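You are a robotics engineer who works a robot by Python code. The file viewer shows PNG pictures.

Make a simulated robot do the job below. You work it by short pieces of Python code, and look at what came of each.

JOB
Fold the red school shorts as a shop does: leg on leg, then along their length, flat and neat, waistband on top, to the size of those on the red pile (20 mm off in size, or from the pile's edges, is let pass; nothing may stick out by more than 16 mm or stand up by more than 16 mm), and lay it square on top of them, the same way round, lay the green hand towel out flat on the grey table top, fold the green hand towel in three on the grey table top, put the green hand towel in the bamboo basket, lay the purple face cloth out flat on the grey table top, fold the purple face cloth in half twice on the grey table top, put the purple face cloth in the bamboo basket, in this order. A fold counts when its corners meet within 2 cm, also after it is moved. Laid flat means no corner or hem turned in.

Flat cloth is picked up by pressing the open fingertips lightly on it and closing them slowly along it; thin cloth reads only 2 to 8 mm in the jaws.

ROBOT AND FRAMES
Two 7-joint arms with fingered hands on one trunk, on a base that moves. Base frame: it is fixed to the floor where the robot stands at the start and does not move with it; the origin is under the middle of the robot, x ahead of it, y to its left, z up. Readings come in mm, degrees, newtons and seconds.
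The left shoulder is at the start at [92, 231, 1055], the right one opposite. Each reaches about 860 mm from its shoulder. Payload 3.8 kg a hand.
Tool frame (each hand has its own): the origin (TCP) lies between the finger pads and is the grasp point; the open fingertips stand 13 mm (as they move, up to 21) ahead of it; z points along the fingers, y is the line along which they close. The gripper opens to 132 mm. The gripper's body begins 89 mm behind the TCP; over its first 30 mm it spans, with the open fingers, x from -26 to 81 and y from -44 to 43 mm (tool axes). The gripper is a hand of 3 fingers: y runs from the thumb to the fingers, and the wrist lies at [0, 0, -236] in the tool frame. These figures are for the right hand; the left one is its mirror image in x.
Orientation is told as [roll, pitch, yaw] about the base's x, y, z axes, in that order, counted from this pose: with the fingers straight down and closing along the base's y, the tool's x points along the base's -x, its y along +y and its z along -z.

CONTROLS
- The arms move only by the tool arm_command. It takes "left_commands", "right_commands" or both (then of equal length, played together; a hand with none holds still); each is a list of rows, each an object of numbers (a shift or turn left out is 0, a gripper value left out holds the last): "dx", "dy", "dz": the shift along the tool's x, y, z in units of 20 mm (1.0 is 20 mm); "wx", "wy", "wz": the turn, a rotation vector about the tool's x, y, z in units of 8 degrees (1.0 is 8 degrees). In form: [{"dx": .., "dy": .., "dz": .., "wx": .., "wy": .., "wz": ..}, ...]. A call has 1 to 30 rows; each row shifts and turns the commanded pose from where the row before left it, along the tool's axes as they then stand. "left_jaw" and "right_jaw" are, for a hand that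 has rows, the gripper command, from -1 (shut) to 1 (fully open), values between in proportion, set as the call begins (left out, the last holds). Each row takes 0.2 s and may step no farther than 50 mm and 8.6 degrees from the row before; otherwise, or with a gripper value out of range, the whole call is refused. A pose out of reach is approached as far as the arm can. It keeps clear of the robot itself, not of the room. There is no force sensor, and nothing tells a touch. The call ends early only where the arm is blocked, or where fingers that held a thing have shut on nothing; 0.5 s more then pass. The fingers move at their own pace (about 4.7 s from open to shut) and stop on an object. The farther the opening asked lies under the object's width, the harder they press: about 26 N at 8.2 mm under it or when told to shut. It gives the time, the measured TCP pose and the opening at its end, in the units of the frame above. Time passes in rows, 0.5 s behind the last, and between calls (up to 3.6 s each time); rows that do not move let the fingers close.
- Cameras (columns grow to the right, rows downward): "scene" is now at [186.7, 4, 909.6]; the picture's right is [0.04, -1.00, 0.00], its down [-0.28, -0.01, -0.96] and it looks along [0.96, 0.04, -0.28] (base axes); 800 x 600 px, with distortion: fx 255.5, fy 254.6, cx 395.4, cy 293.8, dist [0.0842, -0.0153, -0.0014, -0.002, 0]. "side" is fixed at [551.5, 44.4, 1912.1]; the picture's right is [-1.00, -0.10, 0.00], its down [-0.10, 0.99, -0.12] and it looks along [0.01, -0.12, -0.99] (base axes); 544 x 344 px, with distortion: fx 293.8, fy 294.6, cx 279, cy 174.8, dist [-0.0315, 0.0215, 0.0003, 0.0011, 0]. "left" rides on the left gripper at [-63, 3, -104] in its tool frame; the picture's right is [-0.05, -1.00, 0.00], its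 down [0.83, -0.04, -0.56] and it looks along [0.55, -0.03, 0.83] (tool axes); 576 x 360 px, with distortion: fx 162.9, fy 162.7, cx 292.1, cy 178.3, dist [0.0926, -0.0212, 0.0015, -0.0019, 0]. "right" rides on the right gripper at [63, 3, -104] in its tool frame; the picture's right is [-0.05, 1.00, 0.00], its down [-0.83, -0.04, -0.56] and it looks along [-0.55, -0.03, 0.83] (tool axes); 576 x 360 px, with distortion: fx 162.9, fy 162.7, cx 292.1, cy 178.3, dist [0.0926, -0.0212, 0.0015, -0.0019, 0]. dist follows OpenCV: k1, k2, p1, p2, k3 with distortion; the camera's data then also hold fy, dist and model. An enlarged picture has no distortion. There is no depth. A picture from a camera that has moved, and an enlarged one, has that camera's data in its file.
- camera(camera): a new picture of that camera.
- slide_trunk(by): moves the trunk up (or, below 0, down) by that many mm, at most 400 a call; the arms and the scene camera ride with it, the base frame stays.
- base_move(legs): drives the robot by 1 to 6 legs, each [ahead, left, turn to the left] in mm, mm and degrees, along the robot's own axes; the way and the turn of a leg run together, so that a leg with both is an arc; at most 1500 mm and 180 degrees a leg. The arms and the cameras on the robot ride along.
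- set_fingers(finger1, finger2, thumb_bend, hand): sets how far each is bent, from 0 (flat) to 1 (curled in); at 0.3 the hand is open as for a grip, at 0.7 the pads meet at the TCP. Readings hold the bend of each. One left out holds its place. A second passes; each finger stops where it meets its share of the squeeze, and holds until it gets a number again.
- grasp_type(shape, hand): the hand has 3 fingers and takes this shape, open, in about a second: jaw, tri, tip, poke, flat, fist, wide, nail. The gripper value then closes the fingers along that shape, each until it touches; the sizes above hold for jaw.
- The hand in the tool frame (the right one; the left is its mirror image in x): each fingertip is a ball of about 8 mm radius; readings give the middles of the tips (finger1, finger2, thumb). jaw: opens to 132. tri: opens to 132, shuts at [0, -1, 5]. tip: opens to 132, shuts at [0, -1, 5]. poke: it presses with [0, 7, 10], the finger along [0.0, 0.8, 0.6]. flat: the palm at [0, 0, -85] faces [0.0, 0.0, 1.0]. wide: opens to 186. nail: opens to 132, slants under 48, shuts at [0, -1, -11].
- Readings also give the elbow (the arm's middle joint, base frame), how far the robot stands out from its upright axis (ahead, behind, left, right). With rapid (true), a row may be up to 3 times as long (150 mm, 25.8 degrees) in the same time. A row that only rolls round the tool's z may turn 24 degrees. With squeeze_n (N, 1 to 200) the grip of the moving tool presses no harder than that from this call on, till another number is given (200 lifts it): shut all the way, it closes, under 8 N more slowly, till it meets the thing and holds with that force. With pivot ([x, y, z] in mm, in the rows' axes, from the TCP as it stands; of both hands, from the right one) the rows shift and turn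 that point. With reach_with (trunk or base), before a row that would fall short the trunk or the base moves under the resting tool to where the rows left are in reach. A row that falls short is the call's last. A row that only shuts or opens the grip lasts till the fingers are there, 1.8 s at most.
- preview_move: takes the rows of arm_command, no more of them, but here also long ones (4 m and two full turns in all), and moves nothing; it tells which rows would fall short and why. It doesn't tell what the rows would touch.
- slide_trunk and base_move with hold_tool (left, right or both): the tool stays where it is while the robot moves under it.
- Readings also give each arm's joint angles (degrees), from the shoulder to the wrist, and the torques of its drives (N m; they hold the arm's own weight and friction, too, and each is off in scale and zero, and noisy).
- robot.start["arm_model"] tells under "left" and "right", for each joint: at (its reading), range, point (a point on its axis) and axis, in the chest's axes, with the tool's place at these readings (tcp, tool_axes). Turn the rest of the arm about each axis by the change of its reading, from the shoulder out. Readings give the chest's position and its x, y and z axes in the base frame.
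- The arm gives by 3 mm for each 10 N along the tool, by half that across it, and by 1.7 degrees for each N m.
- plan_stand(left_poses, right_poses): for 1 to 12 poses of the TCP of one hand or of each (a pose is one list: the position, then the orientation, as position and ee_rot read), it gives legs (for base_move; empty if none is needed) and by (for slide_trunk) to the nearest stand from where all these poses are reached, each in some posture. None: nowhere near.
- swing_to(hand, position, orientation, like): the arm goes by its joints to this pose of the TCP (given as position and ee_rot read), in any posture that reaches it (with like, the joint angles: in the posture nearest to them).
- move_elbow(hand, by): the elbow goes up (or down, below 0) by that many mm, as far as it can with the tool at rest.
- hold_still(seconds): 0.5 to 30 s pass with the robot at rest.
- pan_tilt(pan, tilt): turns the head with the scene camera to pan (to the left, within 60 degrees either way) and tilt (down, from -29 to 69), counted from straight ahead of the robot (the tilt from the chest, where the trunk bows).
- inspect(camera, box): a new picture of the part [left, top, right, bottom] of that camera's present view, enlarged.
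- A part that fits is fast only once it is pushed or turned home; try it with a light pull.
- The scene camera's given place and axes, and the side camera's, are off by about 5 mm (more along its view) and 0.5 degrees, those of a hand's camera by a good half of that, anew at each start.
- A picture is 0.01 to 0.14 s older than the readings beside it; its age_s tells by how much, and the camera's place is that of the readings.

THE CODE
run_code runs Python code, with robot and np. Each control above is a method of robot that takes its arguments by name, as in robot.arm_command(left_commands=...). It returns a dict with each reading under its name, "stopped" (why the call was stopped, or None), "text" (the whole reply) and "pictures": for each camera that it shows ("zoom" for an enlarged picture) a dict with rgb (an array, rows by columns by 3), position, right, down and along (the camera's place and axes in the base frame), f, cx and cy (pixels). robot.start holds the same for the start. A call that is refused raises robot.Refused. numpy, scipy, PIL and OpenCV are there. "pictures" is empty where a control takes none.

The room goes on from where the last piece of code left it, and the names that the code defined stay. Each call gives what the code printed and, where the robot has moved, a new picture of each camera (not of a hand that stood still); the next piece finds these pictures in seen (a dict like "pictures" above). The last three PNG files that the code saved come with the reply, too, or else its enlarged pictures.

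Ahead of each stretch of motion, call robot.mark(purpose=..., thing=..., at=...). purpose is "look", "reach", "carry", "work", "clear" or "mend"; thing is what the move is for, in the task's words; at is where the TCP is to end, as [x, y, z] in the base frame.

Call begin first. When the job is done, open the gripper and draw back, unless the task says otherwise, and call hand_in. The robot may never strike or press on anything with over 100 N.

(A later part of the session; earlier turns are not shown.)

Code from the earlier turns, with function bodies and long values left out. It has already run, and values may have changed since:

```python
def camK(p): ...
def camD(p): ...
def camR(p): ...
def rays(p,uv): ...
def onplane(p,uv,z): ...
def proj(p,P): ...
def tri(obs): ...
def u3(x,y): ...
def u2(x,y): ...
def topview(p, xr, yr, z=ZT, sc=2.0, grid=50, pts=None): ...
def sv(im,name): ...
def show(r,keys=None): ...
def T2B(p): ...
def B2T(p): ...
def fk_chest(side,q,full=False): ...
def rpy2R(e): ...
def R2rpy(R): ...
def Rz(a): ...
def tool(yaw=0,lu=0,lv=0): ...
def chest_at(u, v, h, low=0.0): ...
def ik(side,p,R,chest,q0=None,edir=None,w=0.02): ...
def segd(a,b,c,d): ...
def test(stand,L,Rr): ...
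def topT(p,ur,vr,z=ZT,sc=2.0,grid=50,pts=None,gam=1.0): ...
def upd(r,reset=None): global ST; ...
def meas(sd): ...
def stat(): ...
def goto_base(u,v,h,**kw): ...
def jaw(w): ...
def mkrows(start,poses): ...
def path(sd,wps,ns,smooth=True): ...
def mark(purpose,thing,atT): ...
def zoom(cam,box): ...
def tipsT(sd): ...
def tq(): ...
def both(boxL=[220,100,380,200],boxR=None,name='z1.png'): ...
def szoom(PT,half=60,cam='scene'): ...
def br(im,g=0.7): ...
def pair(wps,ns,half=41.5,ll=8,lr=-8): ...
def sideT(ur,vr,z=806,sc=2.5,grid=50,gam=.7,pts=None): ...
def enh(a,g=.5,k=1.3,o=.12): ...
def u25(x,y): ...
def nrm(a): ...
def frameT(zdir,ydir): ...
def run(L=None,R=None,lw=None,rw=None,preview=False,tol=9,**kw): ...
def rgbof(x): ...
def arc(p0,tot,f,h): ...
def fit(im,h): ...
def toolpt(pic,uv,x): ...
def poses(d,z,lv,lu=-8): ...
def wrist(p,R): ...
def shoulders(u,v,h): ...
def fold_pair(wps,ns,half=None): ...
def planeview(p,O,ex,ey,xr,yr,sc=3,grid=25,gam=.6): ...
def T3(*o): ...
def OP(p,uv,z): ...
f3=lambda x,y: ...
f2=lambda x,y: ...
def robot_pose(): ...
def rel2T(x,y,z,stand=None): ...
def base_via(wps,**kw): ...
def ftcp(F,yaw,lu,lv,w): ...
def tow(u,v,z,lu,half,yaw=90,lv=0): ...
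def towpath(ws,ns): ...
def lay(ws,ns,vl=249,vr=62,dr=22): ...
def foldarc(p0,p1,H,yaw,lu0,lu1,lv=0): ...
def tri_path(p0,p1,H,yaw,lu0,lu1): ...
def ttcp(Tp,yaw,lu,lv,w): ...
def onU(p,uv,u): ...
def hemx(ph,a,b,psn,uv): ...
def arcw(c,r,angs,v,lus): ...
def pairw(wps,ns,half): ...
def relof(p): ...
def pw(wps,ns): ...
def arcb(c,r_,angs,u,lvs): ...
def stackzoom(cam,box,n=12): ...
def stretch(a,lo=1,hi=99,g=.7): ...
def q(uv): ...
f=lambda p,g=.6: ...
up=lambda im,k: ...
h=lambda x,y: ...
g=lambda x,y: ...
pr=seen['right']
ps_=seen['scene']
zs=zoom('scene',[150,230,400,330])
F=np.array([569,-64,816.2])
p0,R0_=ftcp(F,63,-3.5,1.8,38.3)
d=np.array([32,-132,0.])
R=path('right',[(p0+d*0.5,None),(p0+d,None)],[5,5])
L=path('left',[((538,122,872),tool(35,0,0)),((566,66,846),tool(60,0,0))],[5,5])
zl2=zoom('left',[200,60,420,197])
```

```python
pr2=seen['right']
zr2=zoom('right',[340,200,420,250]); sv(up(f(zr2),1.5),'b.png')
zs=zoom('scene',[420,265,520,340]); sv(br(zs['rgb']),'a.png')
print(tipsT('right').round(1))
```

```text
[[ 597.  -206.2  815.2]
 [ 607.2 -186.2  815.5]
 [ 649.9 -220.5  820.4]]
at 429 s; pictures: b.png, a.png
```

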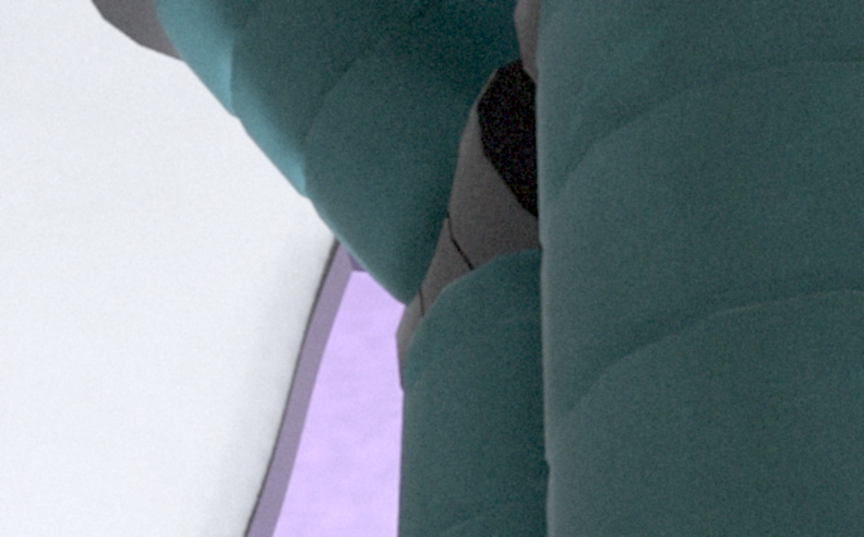

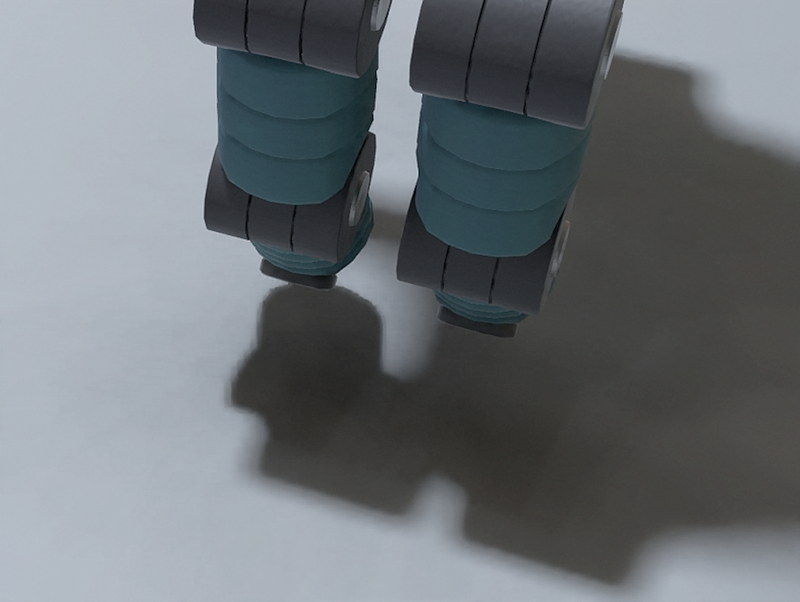

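```python
F=np.array([569,-64,812.6])
p0,R0_=ftcp(F,63,-4.5,2.3,38.3); print(p0)
mark('mend','purple face cloth',p0)
R=path('right',[(p0+[16,-66,24],R0_),(p0+[0,-3,16],R0_),(p0,R0_),(p0+d*0.3,R0_)],[3,2,2,3])
L=path('left',[((556,84,878),tool(85,0,0)),((556,90,882),tool(122,0,0))],[4,6])
r=run(L,R)
stat()
sv(sideT((370,850),(-330,300),z=805,sc=1.8,grid=50),'c.png')
zl2=zoom('left',[170,70,430,232]); sv(up(f(zl2),1.5),'b.png')
```

```text
[592.7 -76.1 820. ]
left T [556.6  89.  882. ] rpyT [  0.    0.1 122.1] w 0.0 err [ 0.6 -1.   0. ] elbow [ 467.  375. 1127.] q [ 88.  79. -60. 136. -88.  88. 110.]
right T [ 601.9 -115.3  819.9] rpyT [-4.9 -0.1 63. ] w 38.6 err [-0.4  0.4 -0.1] elbow [ 561. -318. 1265.] q [ 140.   28. -121.  110.  105.  -46.  -57.]
robot T [ 197.8 -121.2] -0.4 chest z 1111.4 t 431.1 stopped None
at 431 s; pictures: scene, right, left, side, c.png, b.png
```

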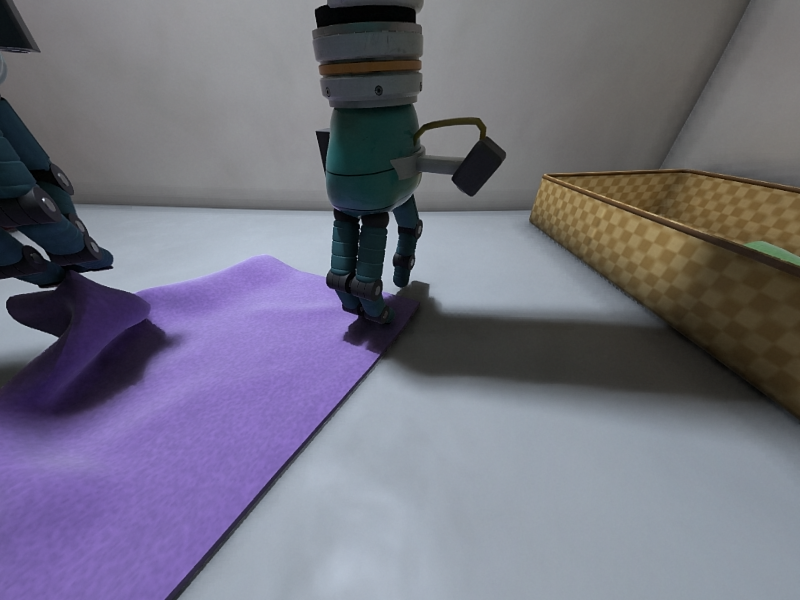

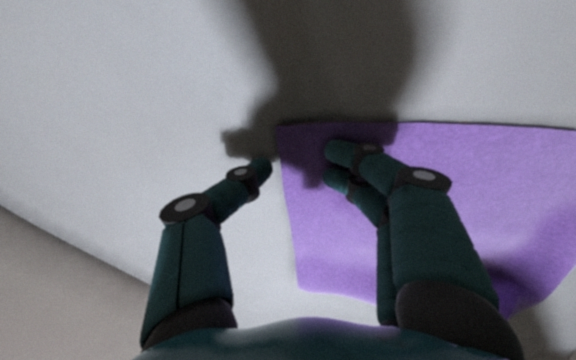

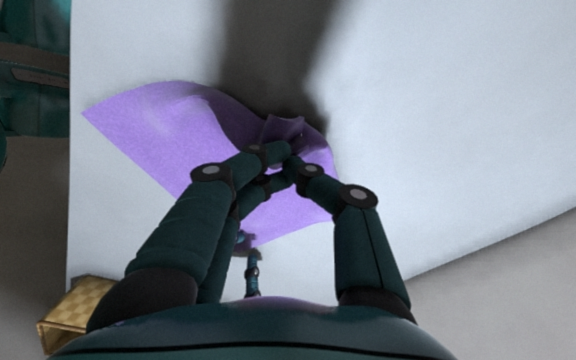

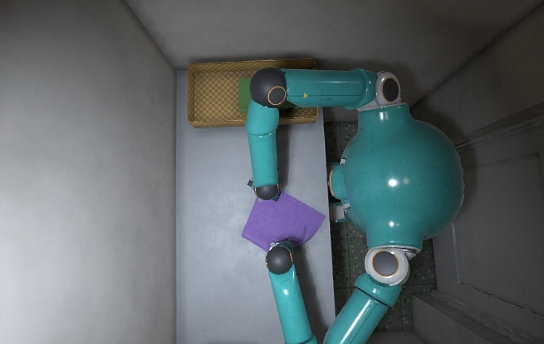

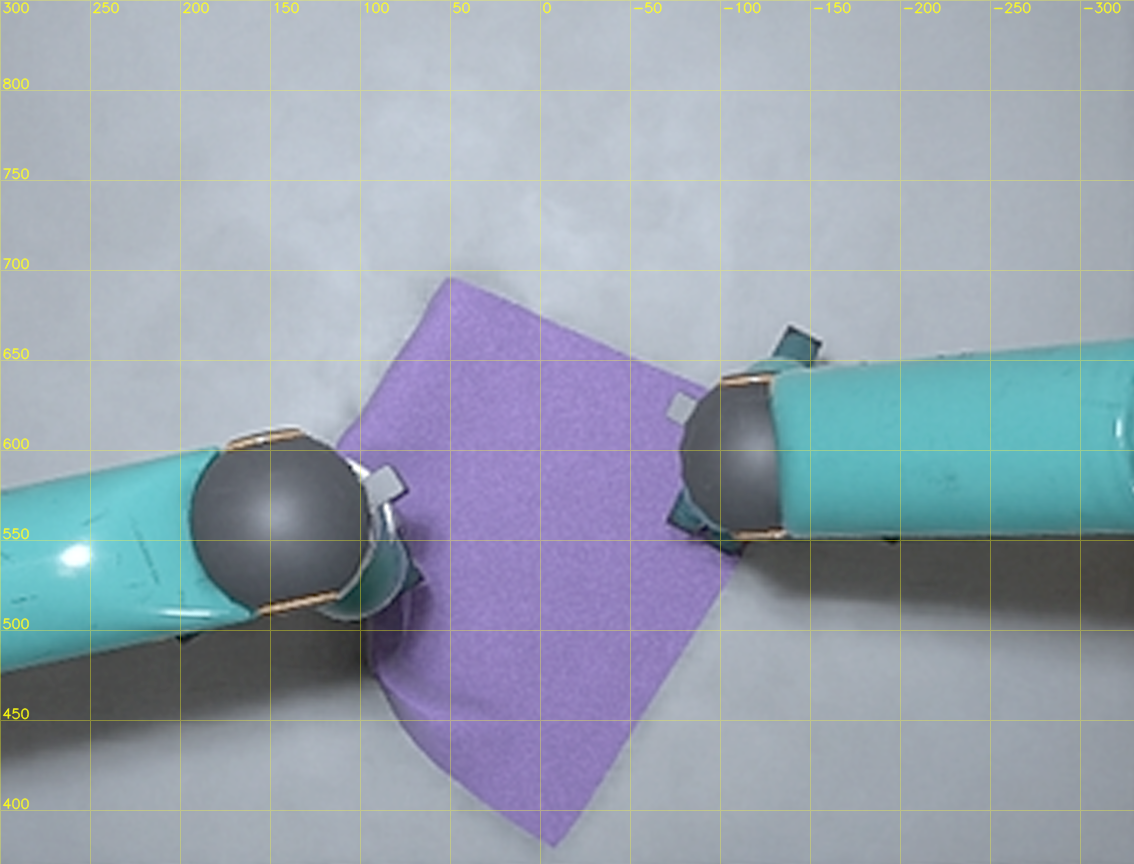

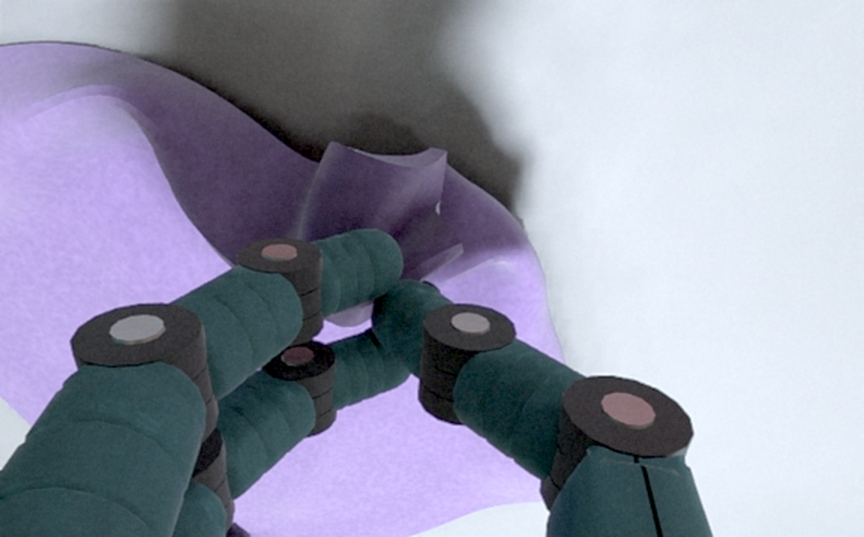

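```python
zs=zoom('scene',[0,230,240,430]); sv(f(zs,.55),'a.png')
zl2=zoom('left',[230,95,350,185]); zr2=zoom('right',[470,220,576,340])
sv(np.hstack([up(f(zl2,.5),1.5),up(f(zr2,.5),1.5)]),'b.png')
```

```text
at 431 s; pictures: a.png, b.png
```

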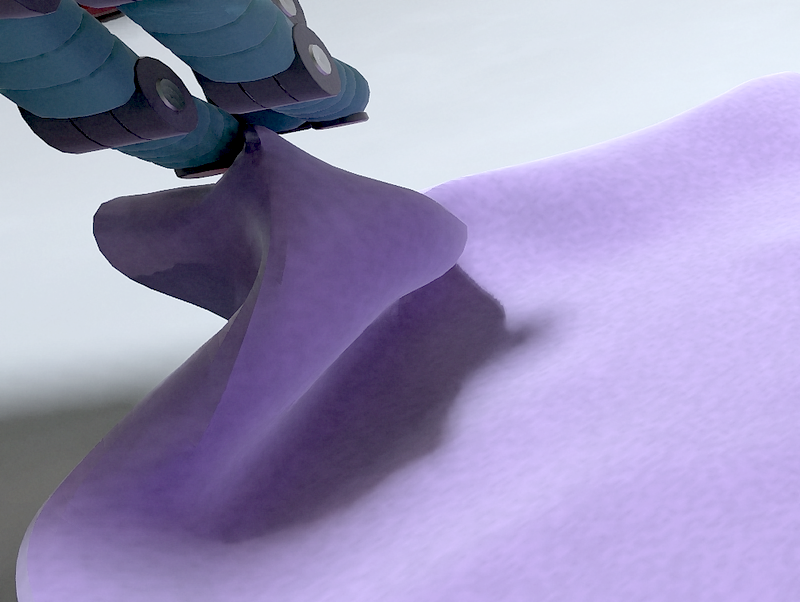

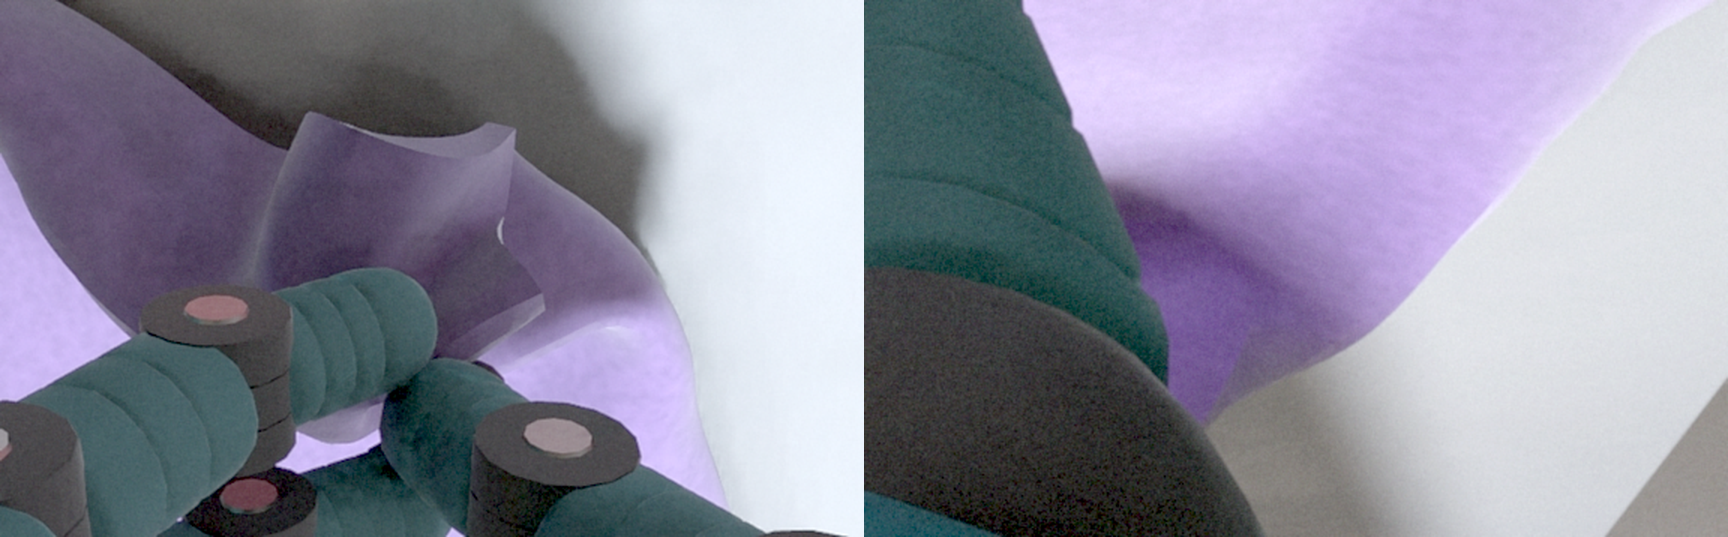

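```python
mark('work','purple face cloth',p0+d)
R=path('right',[(p0+d,R0_)],[8])
L=path('left',[((555,80,872),tool(88,0,0)),((553,70,852),tool(55,0,0))],[4,4])
r=run(L,R)
stat()
sv(sideT((370,850),(-330,300),z=805,sc=1.8,grid=50),'c.png')
zl2=zoom('left',[170,50,430,212]); sv(up(f(zl2),1.5),'b.png')
zs=zoom('scene',[0,220,300,445]); sv(f(zs,.55),'a.png')
```

```text
left T [553.1  69.9 852. ] rpyT [ 0.   0.  55.2] w 0.0 err [ 0.1 -0.1  0. ] elbow [ 485.  360. 1106.] q [ 86.  74. -64. 136. -94.  87.  48.]
right T [ 624.8 -207.8  819.8] rpyT [-5.  -0.1 63. ] w 38.9 err [ 0.1  0.3 -0.2] elbow [ 558. -402. 1269.] q [ 138.   42. -127.  116.   98.  -44.  -64.]
robot T [ 197.7 -121.2] -0.4 chest z 1112.3 t 433.4 stopped None
at 433 s; pictures: scene, right, left, side, c.png, b.png, a.png
```

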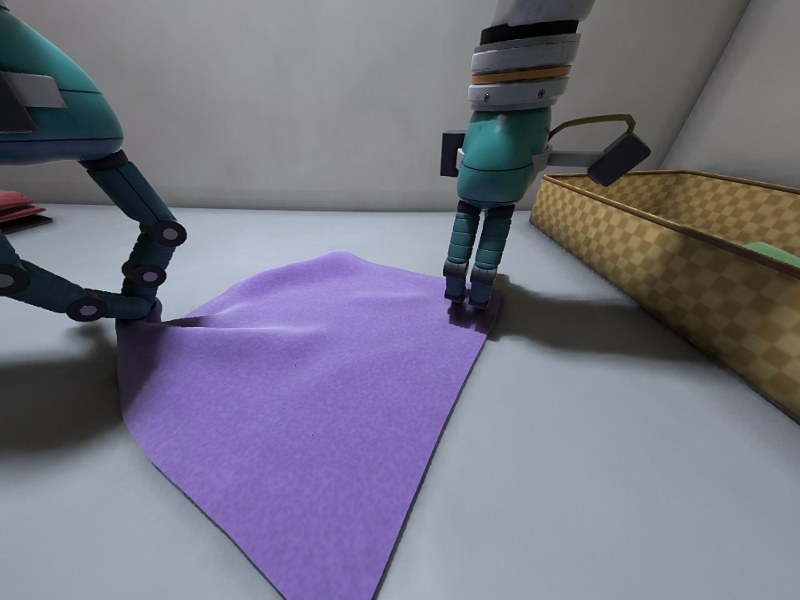

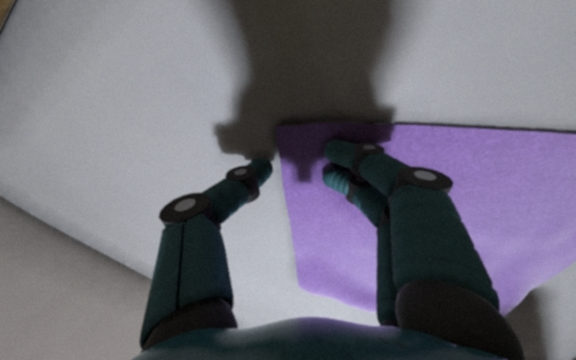

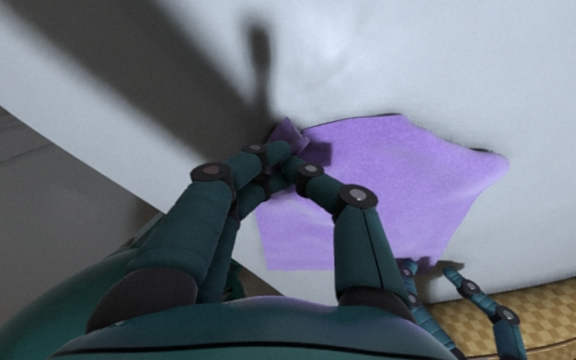

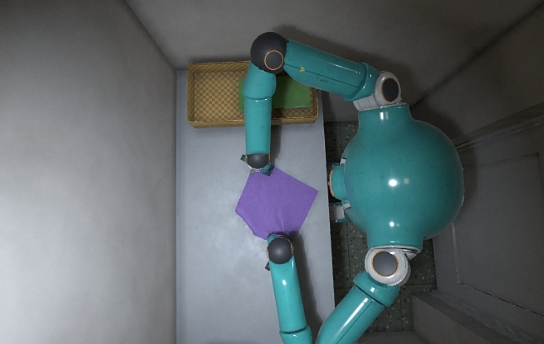

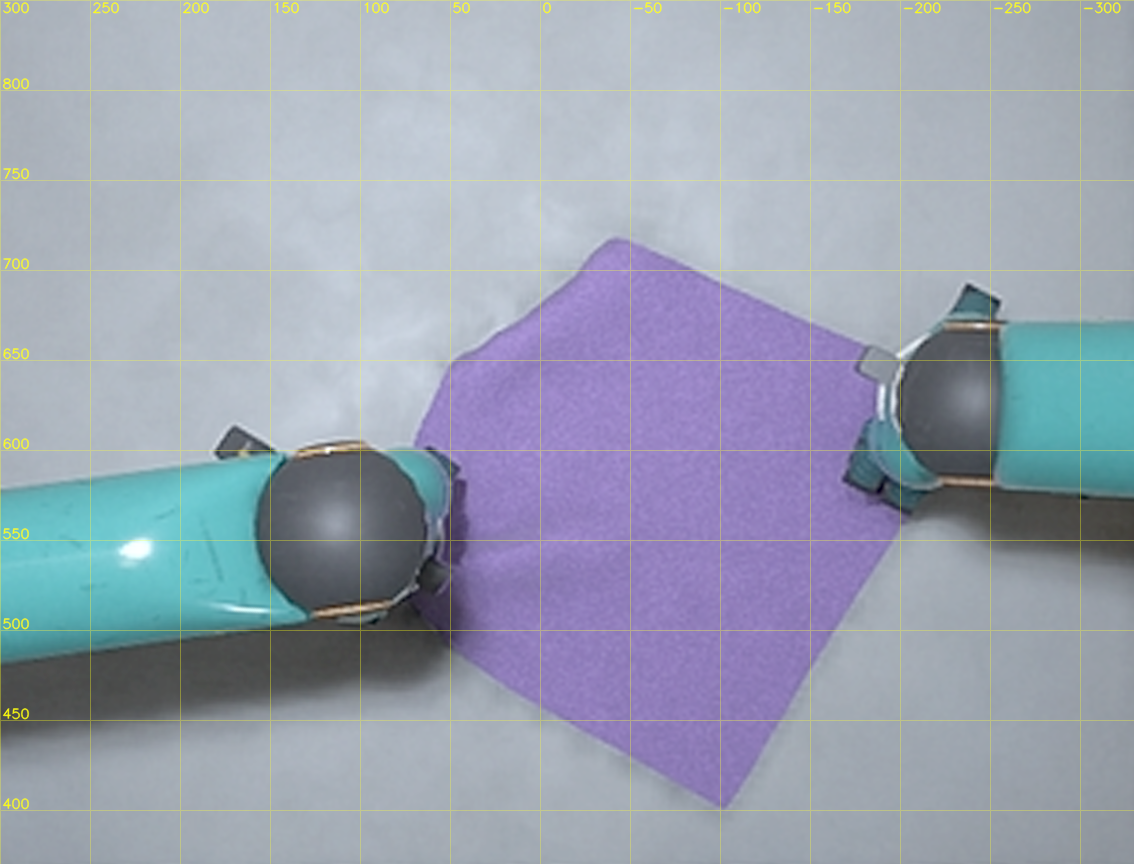

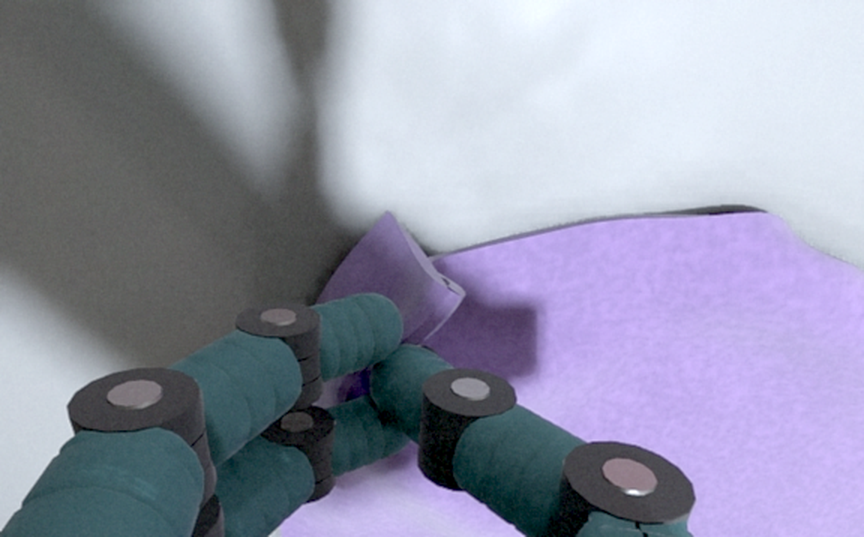

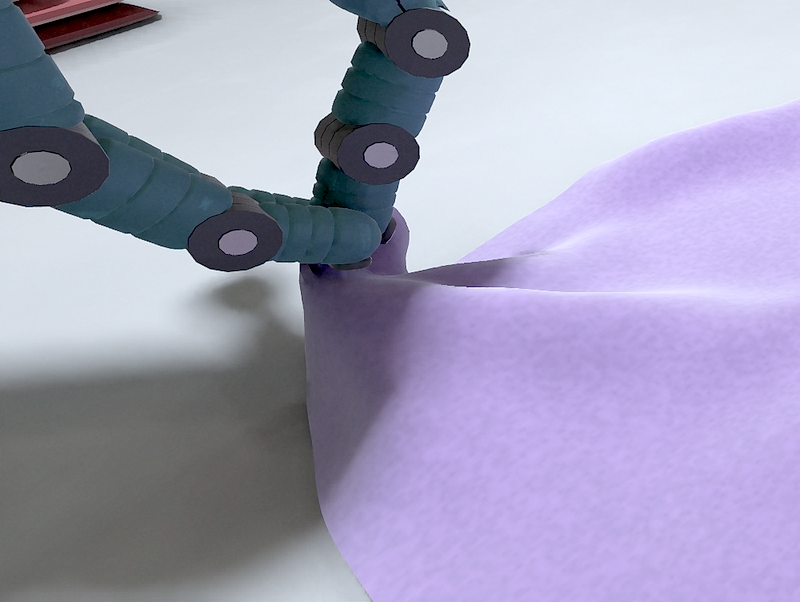

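```python
c=np.array([553,70,0.]); Fc=F+d
def rotF(a): return c+Rz(a)@((Fc-c)*[1,1,0])+[0,0,Fc[2]]
wps=[]
for a in (11,22,33,44):
    y=63+a*0.8
    wps.append(ftcp(rotF(a),y,-5*np.sin(np.radians(y)),5*np.cos(np.radians(y)),38.6))
print(wps[-1][0])
mark('work','purple face cloth',wps[-1][0])
R=path('right',wps,[3,3,3,3])
L=path('left',[((555,68,846),tool(80,0,0))],[12])
r=run(L,R)
stat()
sv(sideT((370,900),(-330,300),z=805,sc=1.7,grid=50),'c.png')
```

```text
[798.8 -84.2 820. ]
left T [555.3  67.6 847.1] rpyT [-0.2  0.  80. ] w 0.0 err [ 0.3 -0.4  1.1] elbow [ 488.  359. 1098.] q [ 84.  73. -63. 136. -96.  88.  73.]
right T [799.  -83.3 820. ] rpyT [-4.9  0.  98. ] w 37.7 err [0.2 0.9 0. ] elbow [ 588. -295. 1153.] q [ 121.   20. -108.   54.  114.  -65. -134.]
robot T [ 197.7 -121.2] -0.4 chest z 1112.0 t 436.4 stopped None
at 436 s; pictures: scene, right, left, side, c.png
```

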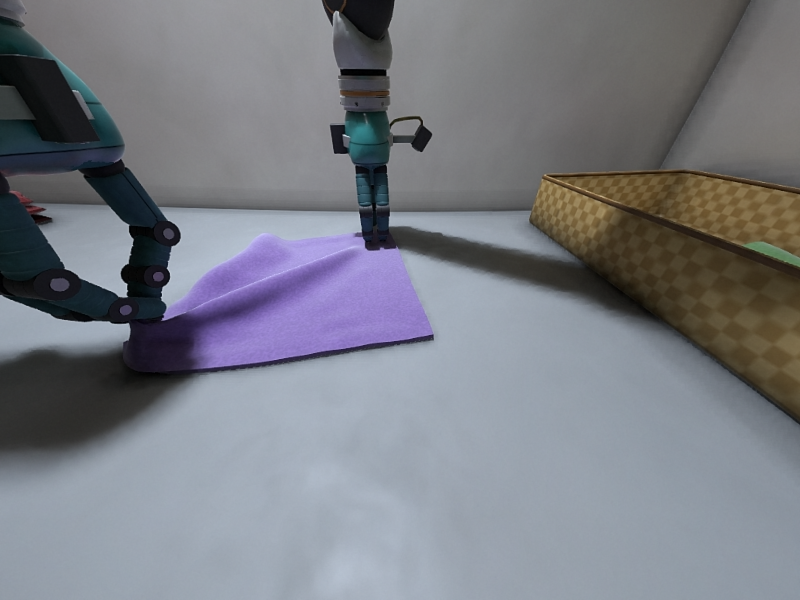

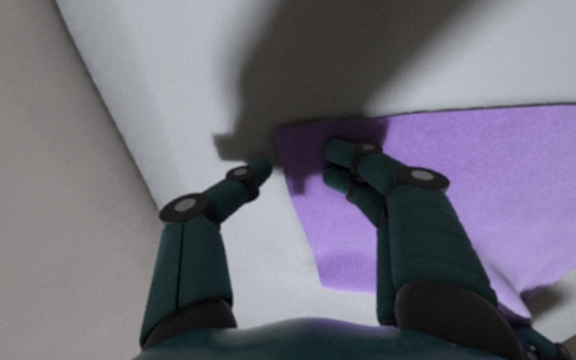

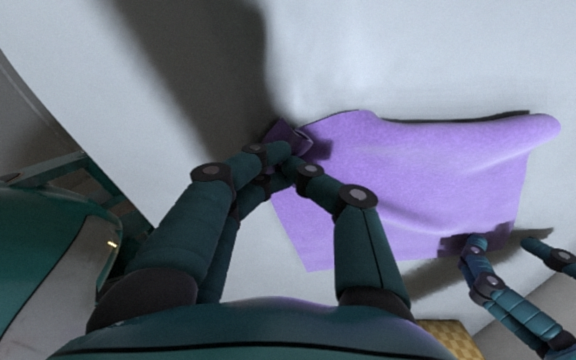

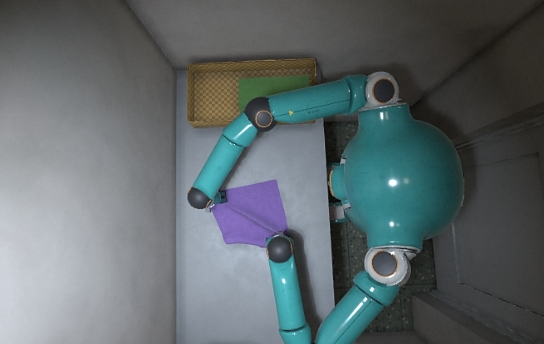

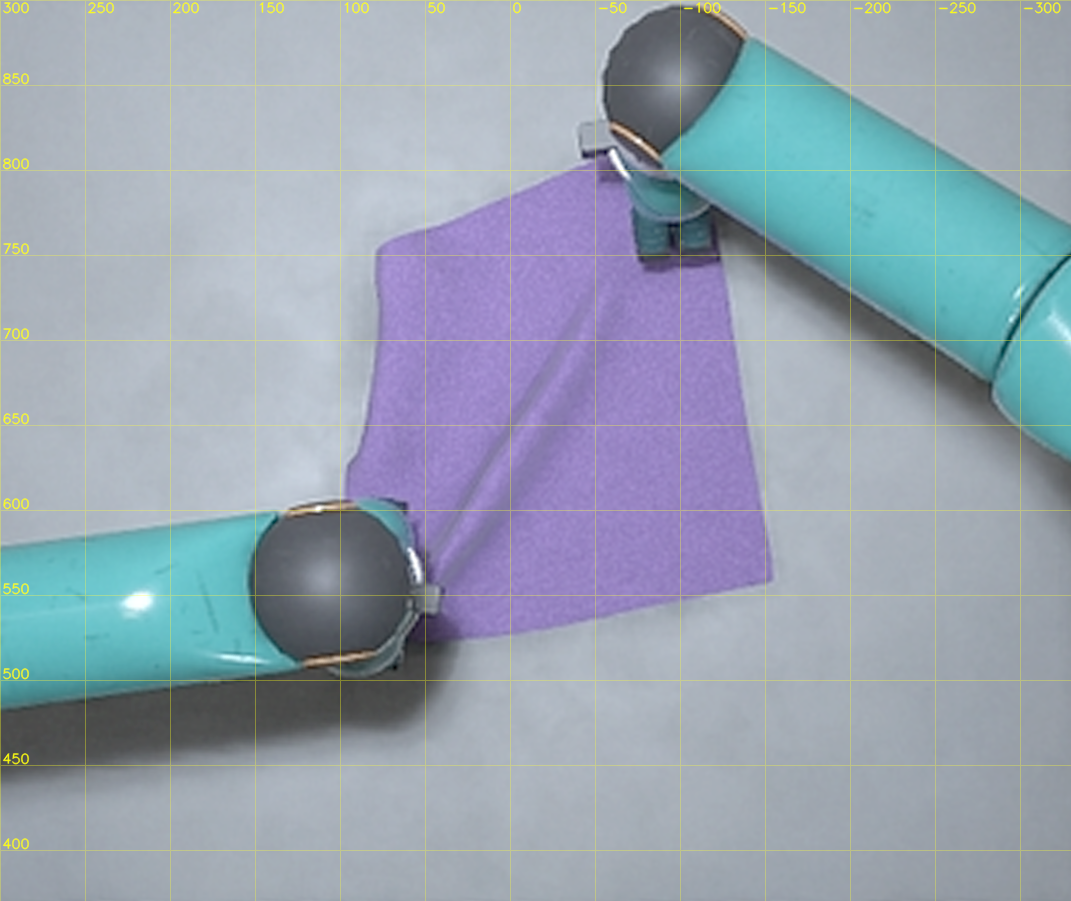

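```python
mark('reach','purple face cloth',(579,-135,817))
L=path('left',[((552,72,852),tool(80,0,0)),((556,76,878),tool(74,0,0)),((690,45,885),tool(42,0,0)),((793,-101,856),tool(9,0,0))],[4,3,5,5])
R=path('right',[((797,-85,846),tool(94,-3,0)),((680,-150,872),tool(50,0,0)),((581,-136,856),tool(9,0,0))],[2,6,6])
r=run(L,R,lw=39,rw=39)
stat()
sv(sideT((440,900),(-260,240),z=805,sc=2,grid=50),'c.png')
zl2=zoom('left',[220,90,380,190]); zr2=zoom('right',[210,90,370,190]); sv(np.hstack([f(zl2),f(zr2)]),'b.png')
```

```text
left T [ 792.9 -101.1  856.4] rpyT [0.1 0.2 8.9] w 38.0 err [-0.1 -0.1  0.4] elbow [ 596.  122. 1093.] q [105.  29. -69.  61. -96.  91. -27.]
right T [ 581.9 -134.9  855.6] rpyT [-0.1 -0.1  9. ] w 39.0 err [ 0.9  1.1 -0.4] elbow [ 541. -339. 1306.] q [ 147.   33. -125.  115.  117.  -42.  -13.]
robot T [ 197.7 -121.1] -0.4 chest z 1111.3 t 440.3 stopped None
at 440 s; pictures: scene, right, left, side, c.png, b.png
```

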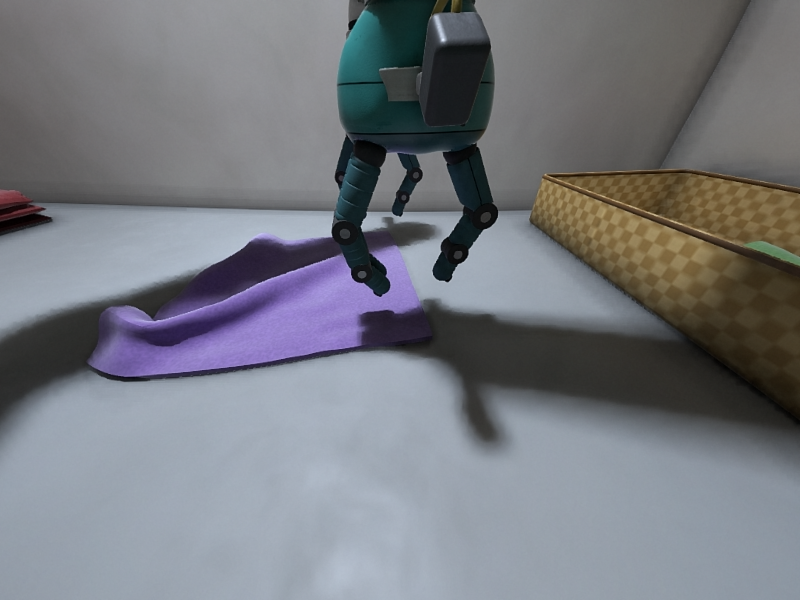

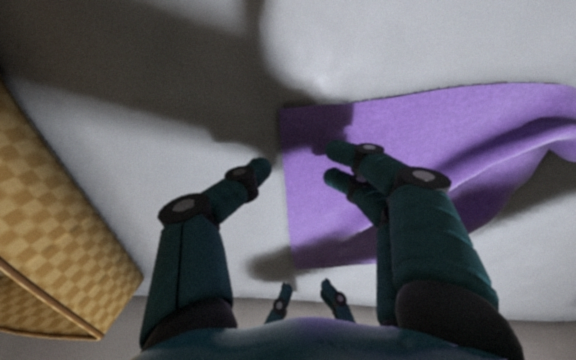

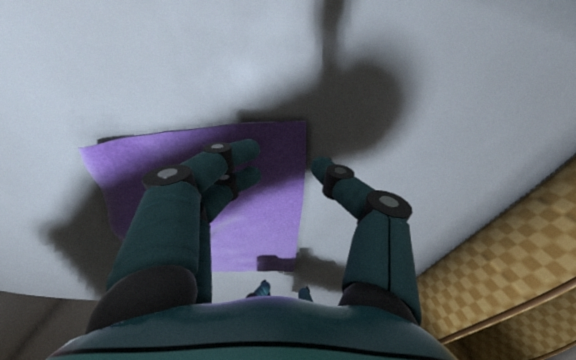

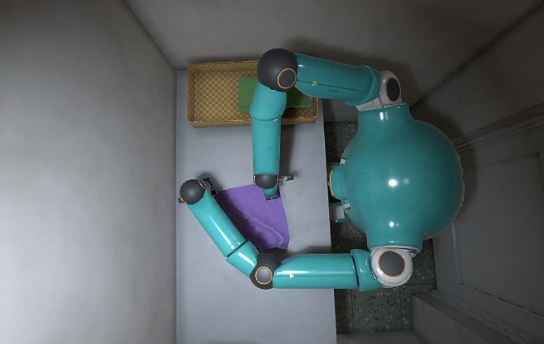

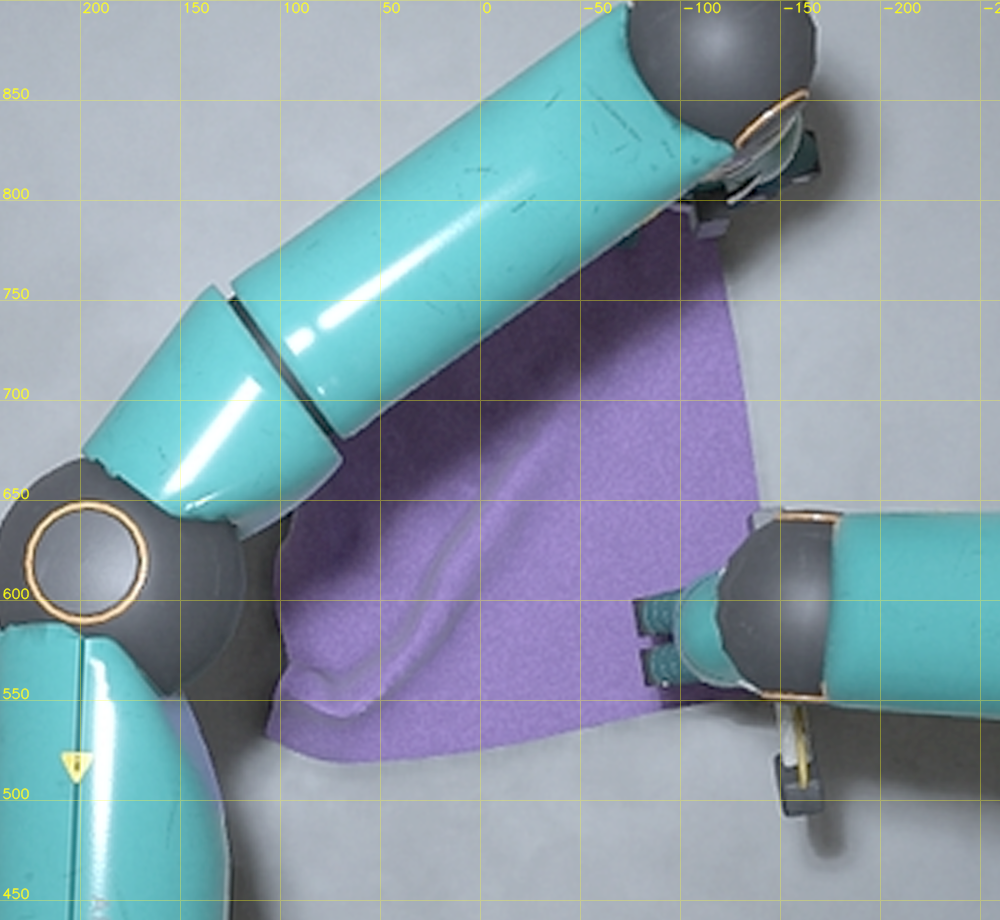

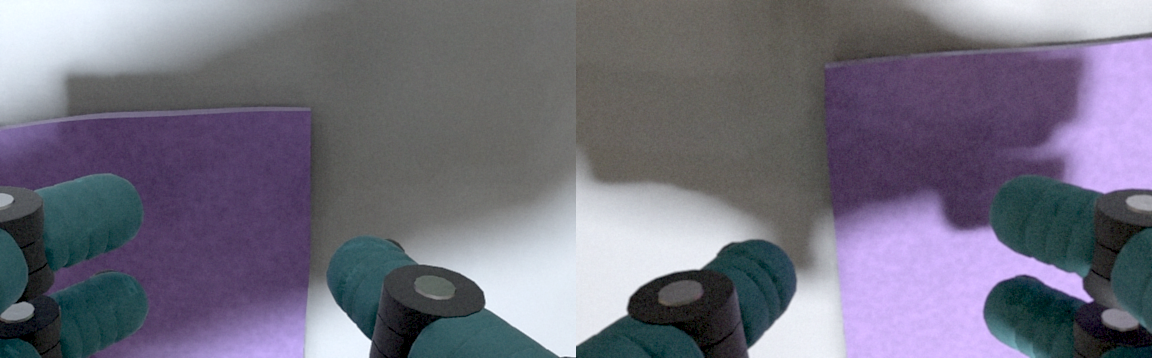

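```python
cL=OP(zl2,(310,112),804)[0]; eL=OP(zl2,(306,350),804)[0]; cR=OP(zr2,(824-576,68),804)[0]; eR=OP(zr2,(843-576,350),804)[0]
print(cL,eL,cR,eR)
pl=seen['left'];pr=seen['right']
print(OP(pl,(294,272),804),OP(pr,(295,268),804))
```

```text
[ 816.8 -108.7  804. ] [ 742.  -126.9  804. ] [ 551.2 -150.1  804. ] [ 637.8 -138.5  804. ]
[[ 553.6 -155.   804. ]] [[ 811.6 -105.7  804. ]]
at 440 s; pictures: none, as the robot has not moved
```

```python
def lean(yaw,a):
    """tool at yaw, leaning a degrees toward the thumb's side"""
    return tool(yaw,a*np.sin(np.radians(yaw)),-a*np.cos(np.radians(yaw)))
pL=np.array([790.4,-100.1,818.3]); pR=np.array([573,-133.3,816.5])
L=path('left',[(pL+[0,0,12],lean(12,3)),(pL,None)],[2,2]); R=path('right',[(pR+[0,0,12],lean(8,3)),(pR,None)],[2,2])
r=run(L,R)
stat()
for sd in('left','right'): print(sd,tipsT(sd).round(1))
zl2=zoom('left',[220,110,380,210]); zr2=zoom('right',[210,110,370,210]); sv(np.hstack([f(zl2),f(zr2)]),'b.png')
zs=zoom('scene',[340,200,500,360]); sv(br(zs['rgb'],.55),'a.png')
```

```text
left T [ 790.8 -101.   821.1] rpyT [ 3.  -0.2 12.1] w 38.3 err [ 0.4 -0.9  2.8] elbow [ 594.  109. 1077.] q [103.  26. -72.  58. -98.  90. -24.]
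right T [ 573.3 -132.3  816.6] rpyT [2.8 0.  8.1] w 39.1 err [0.3 1.  0.1] elbow [ 553. -331. 1284.] q [ 143.   31. -128.  116.  110.  -34.   -7.]
robot T [ 197.7 -121.2] -0.4 chest z 1111.5 t 441.6 stopped None
left [[ 796.8  -70.3  816. ]
 [ 773.   -76.5  816.3]
 [ 796.5 -128.2  815.5]]
right [[ 557.4 -106.1  812.8]
 [ 581.  -104.1  811.5]
 [ 577.  -160.3  811.3]]
at 442 s; pictures: scene, right, left, side, b.png, a.png
```

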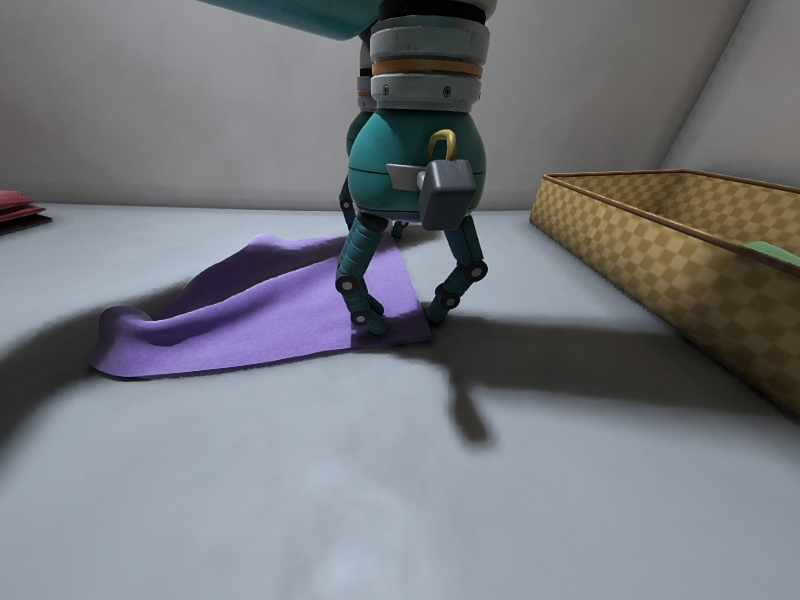

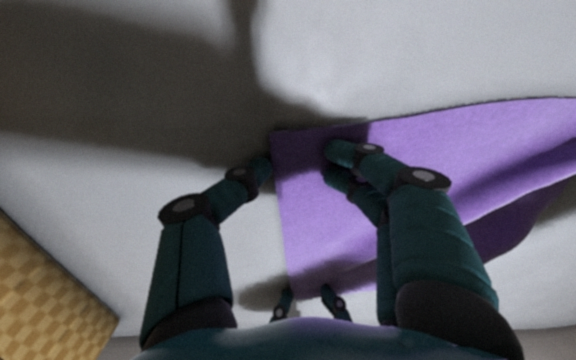

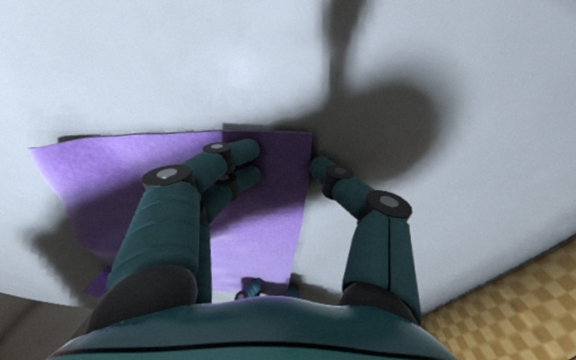

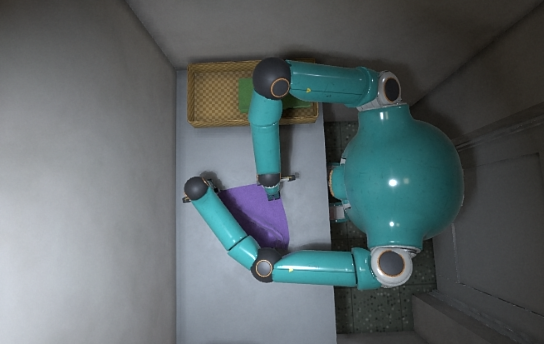

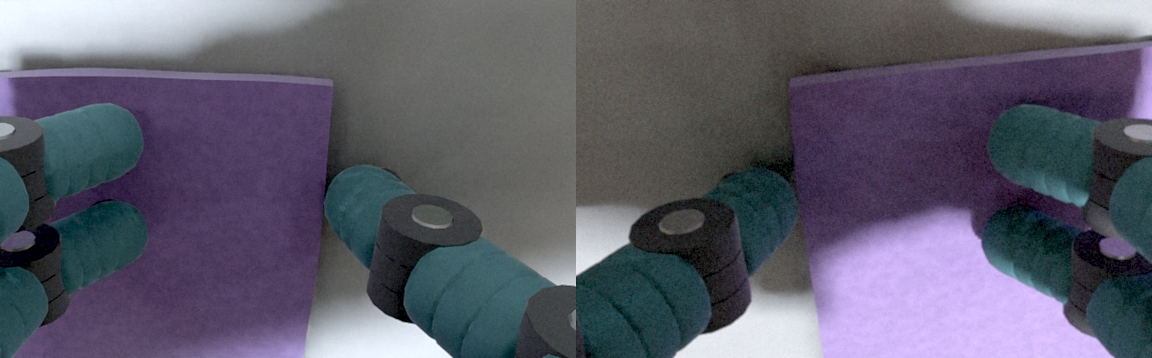

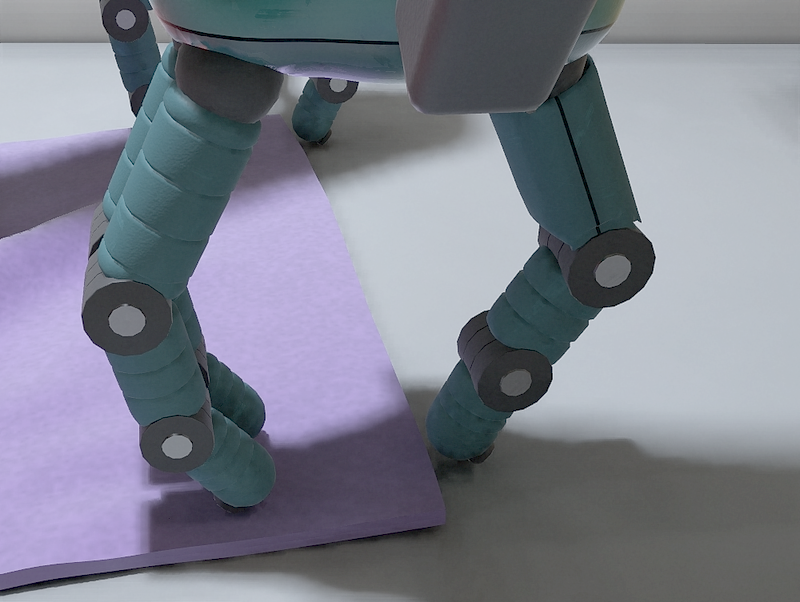

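```python
L=path('left',[(pL+13*np.array([-0.21,0.978,0])+[0,0,1.2],None)],[8]); R=path('right',[(pR+13*np.array([-0.14,0.99,0])+[0,0,-0.3],None)],[8])
r=run(L,R,lw=1,rw=1,squeeze_n=12)
stat()
zl2=zoom('left',[220,110,380,210]); zr2=zoom('right',[210,110,370,210]); sv(np.hstack([f(zl2),f(zr2)]),'b.png')
zs=zoom('scene',[320,220,480,360]); sv(br(zs['rgb'],.55),'a.png')
```

```text
left T [788.1 -88.4 821.9] rpyT [ 3.1 -0.1 12. ] w 3.6 err [ 0.4 -1.1  2.4] elbow [ 594.  124. 1077.] q [102.  28. -72.  61. -98.  90. -24.]
right T [ 571.6 -120.1  817. ] rpyT [2.8 0.  8.1] w 0.6 err [0.5 0.3 0.8] elbow [ 552. -321. 1283.] q [ 144.   29. -127.  115.  111.  -34.   -7.]
robot T [ 197.8 -121.2] -0.4 chest z 1111.4 t 443.6 stopped None
at 444 s; pictures: scene, right, left, side, b.png, a.png
```

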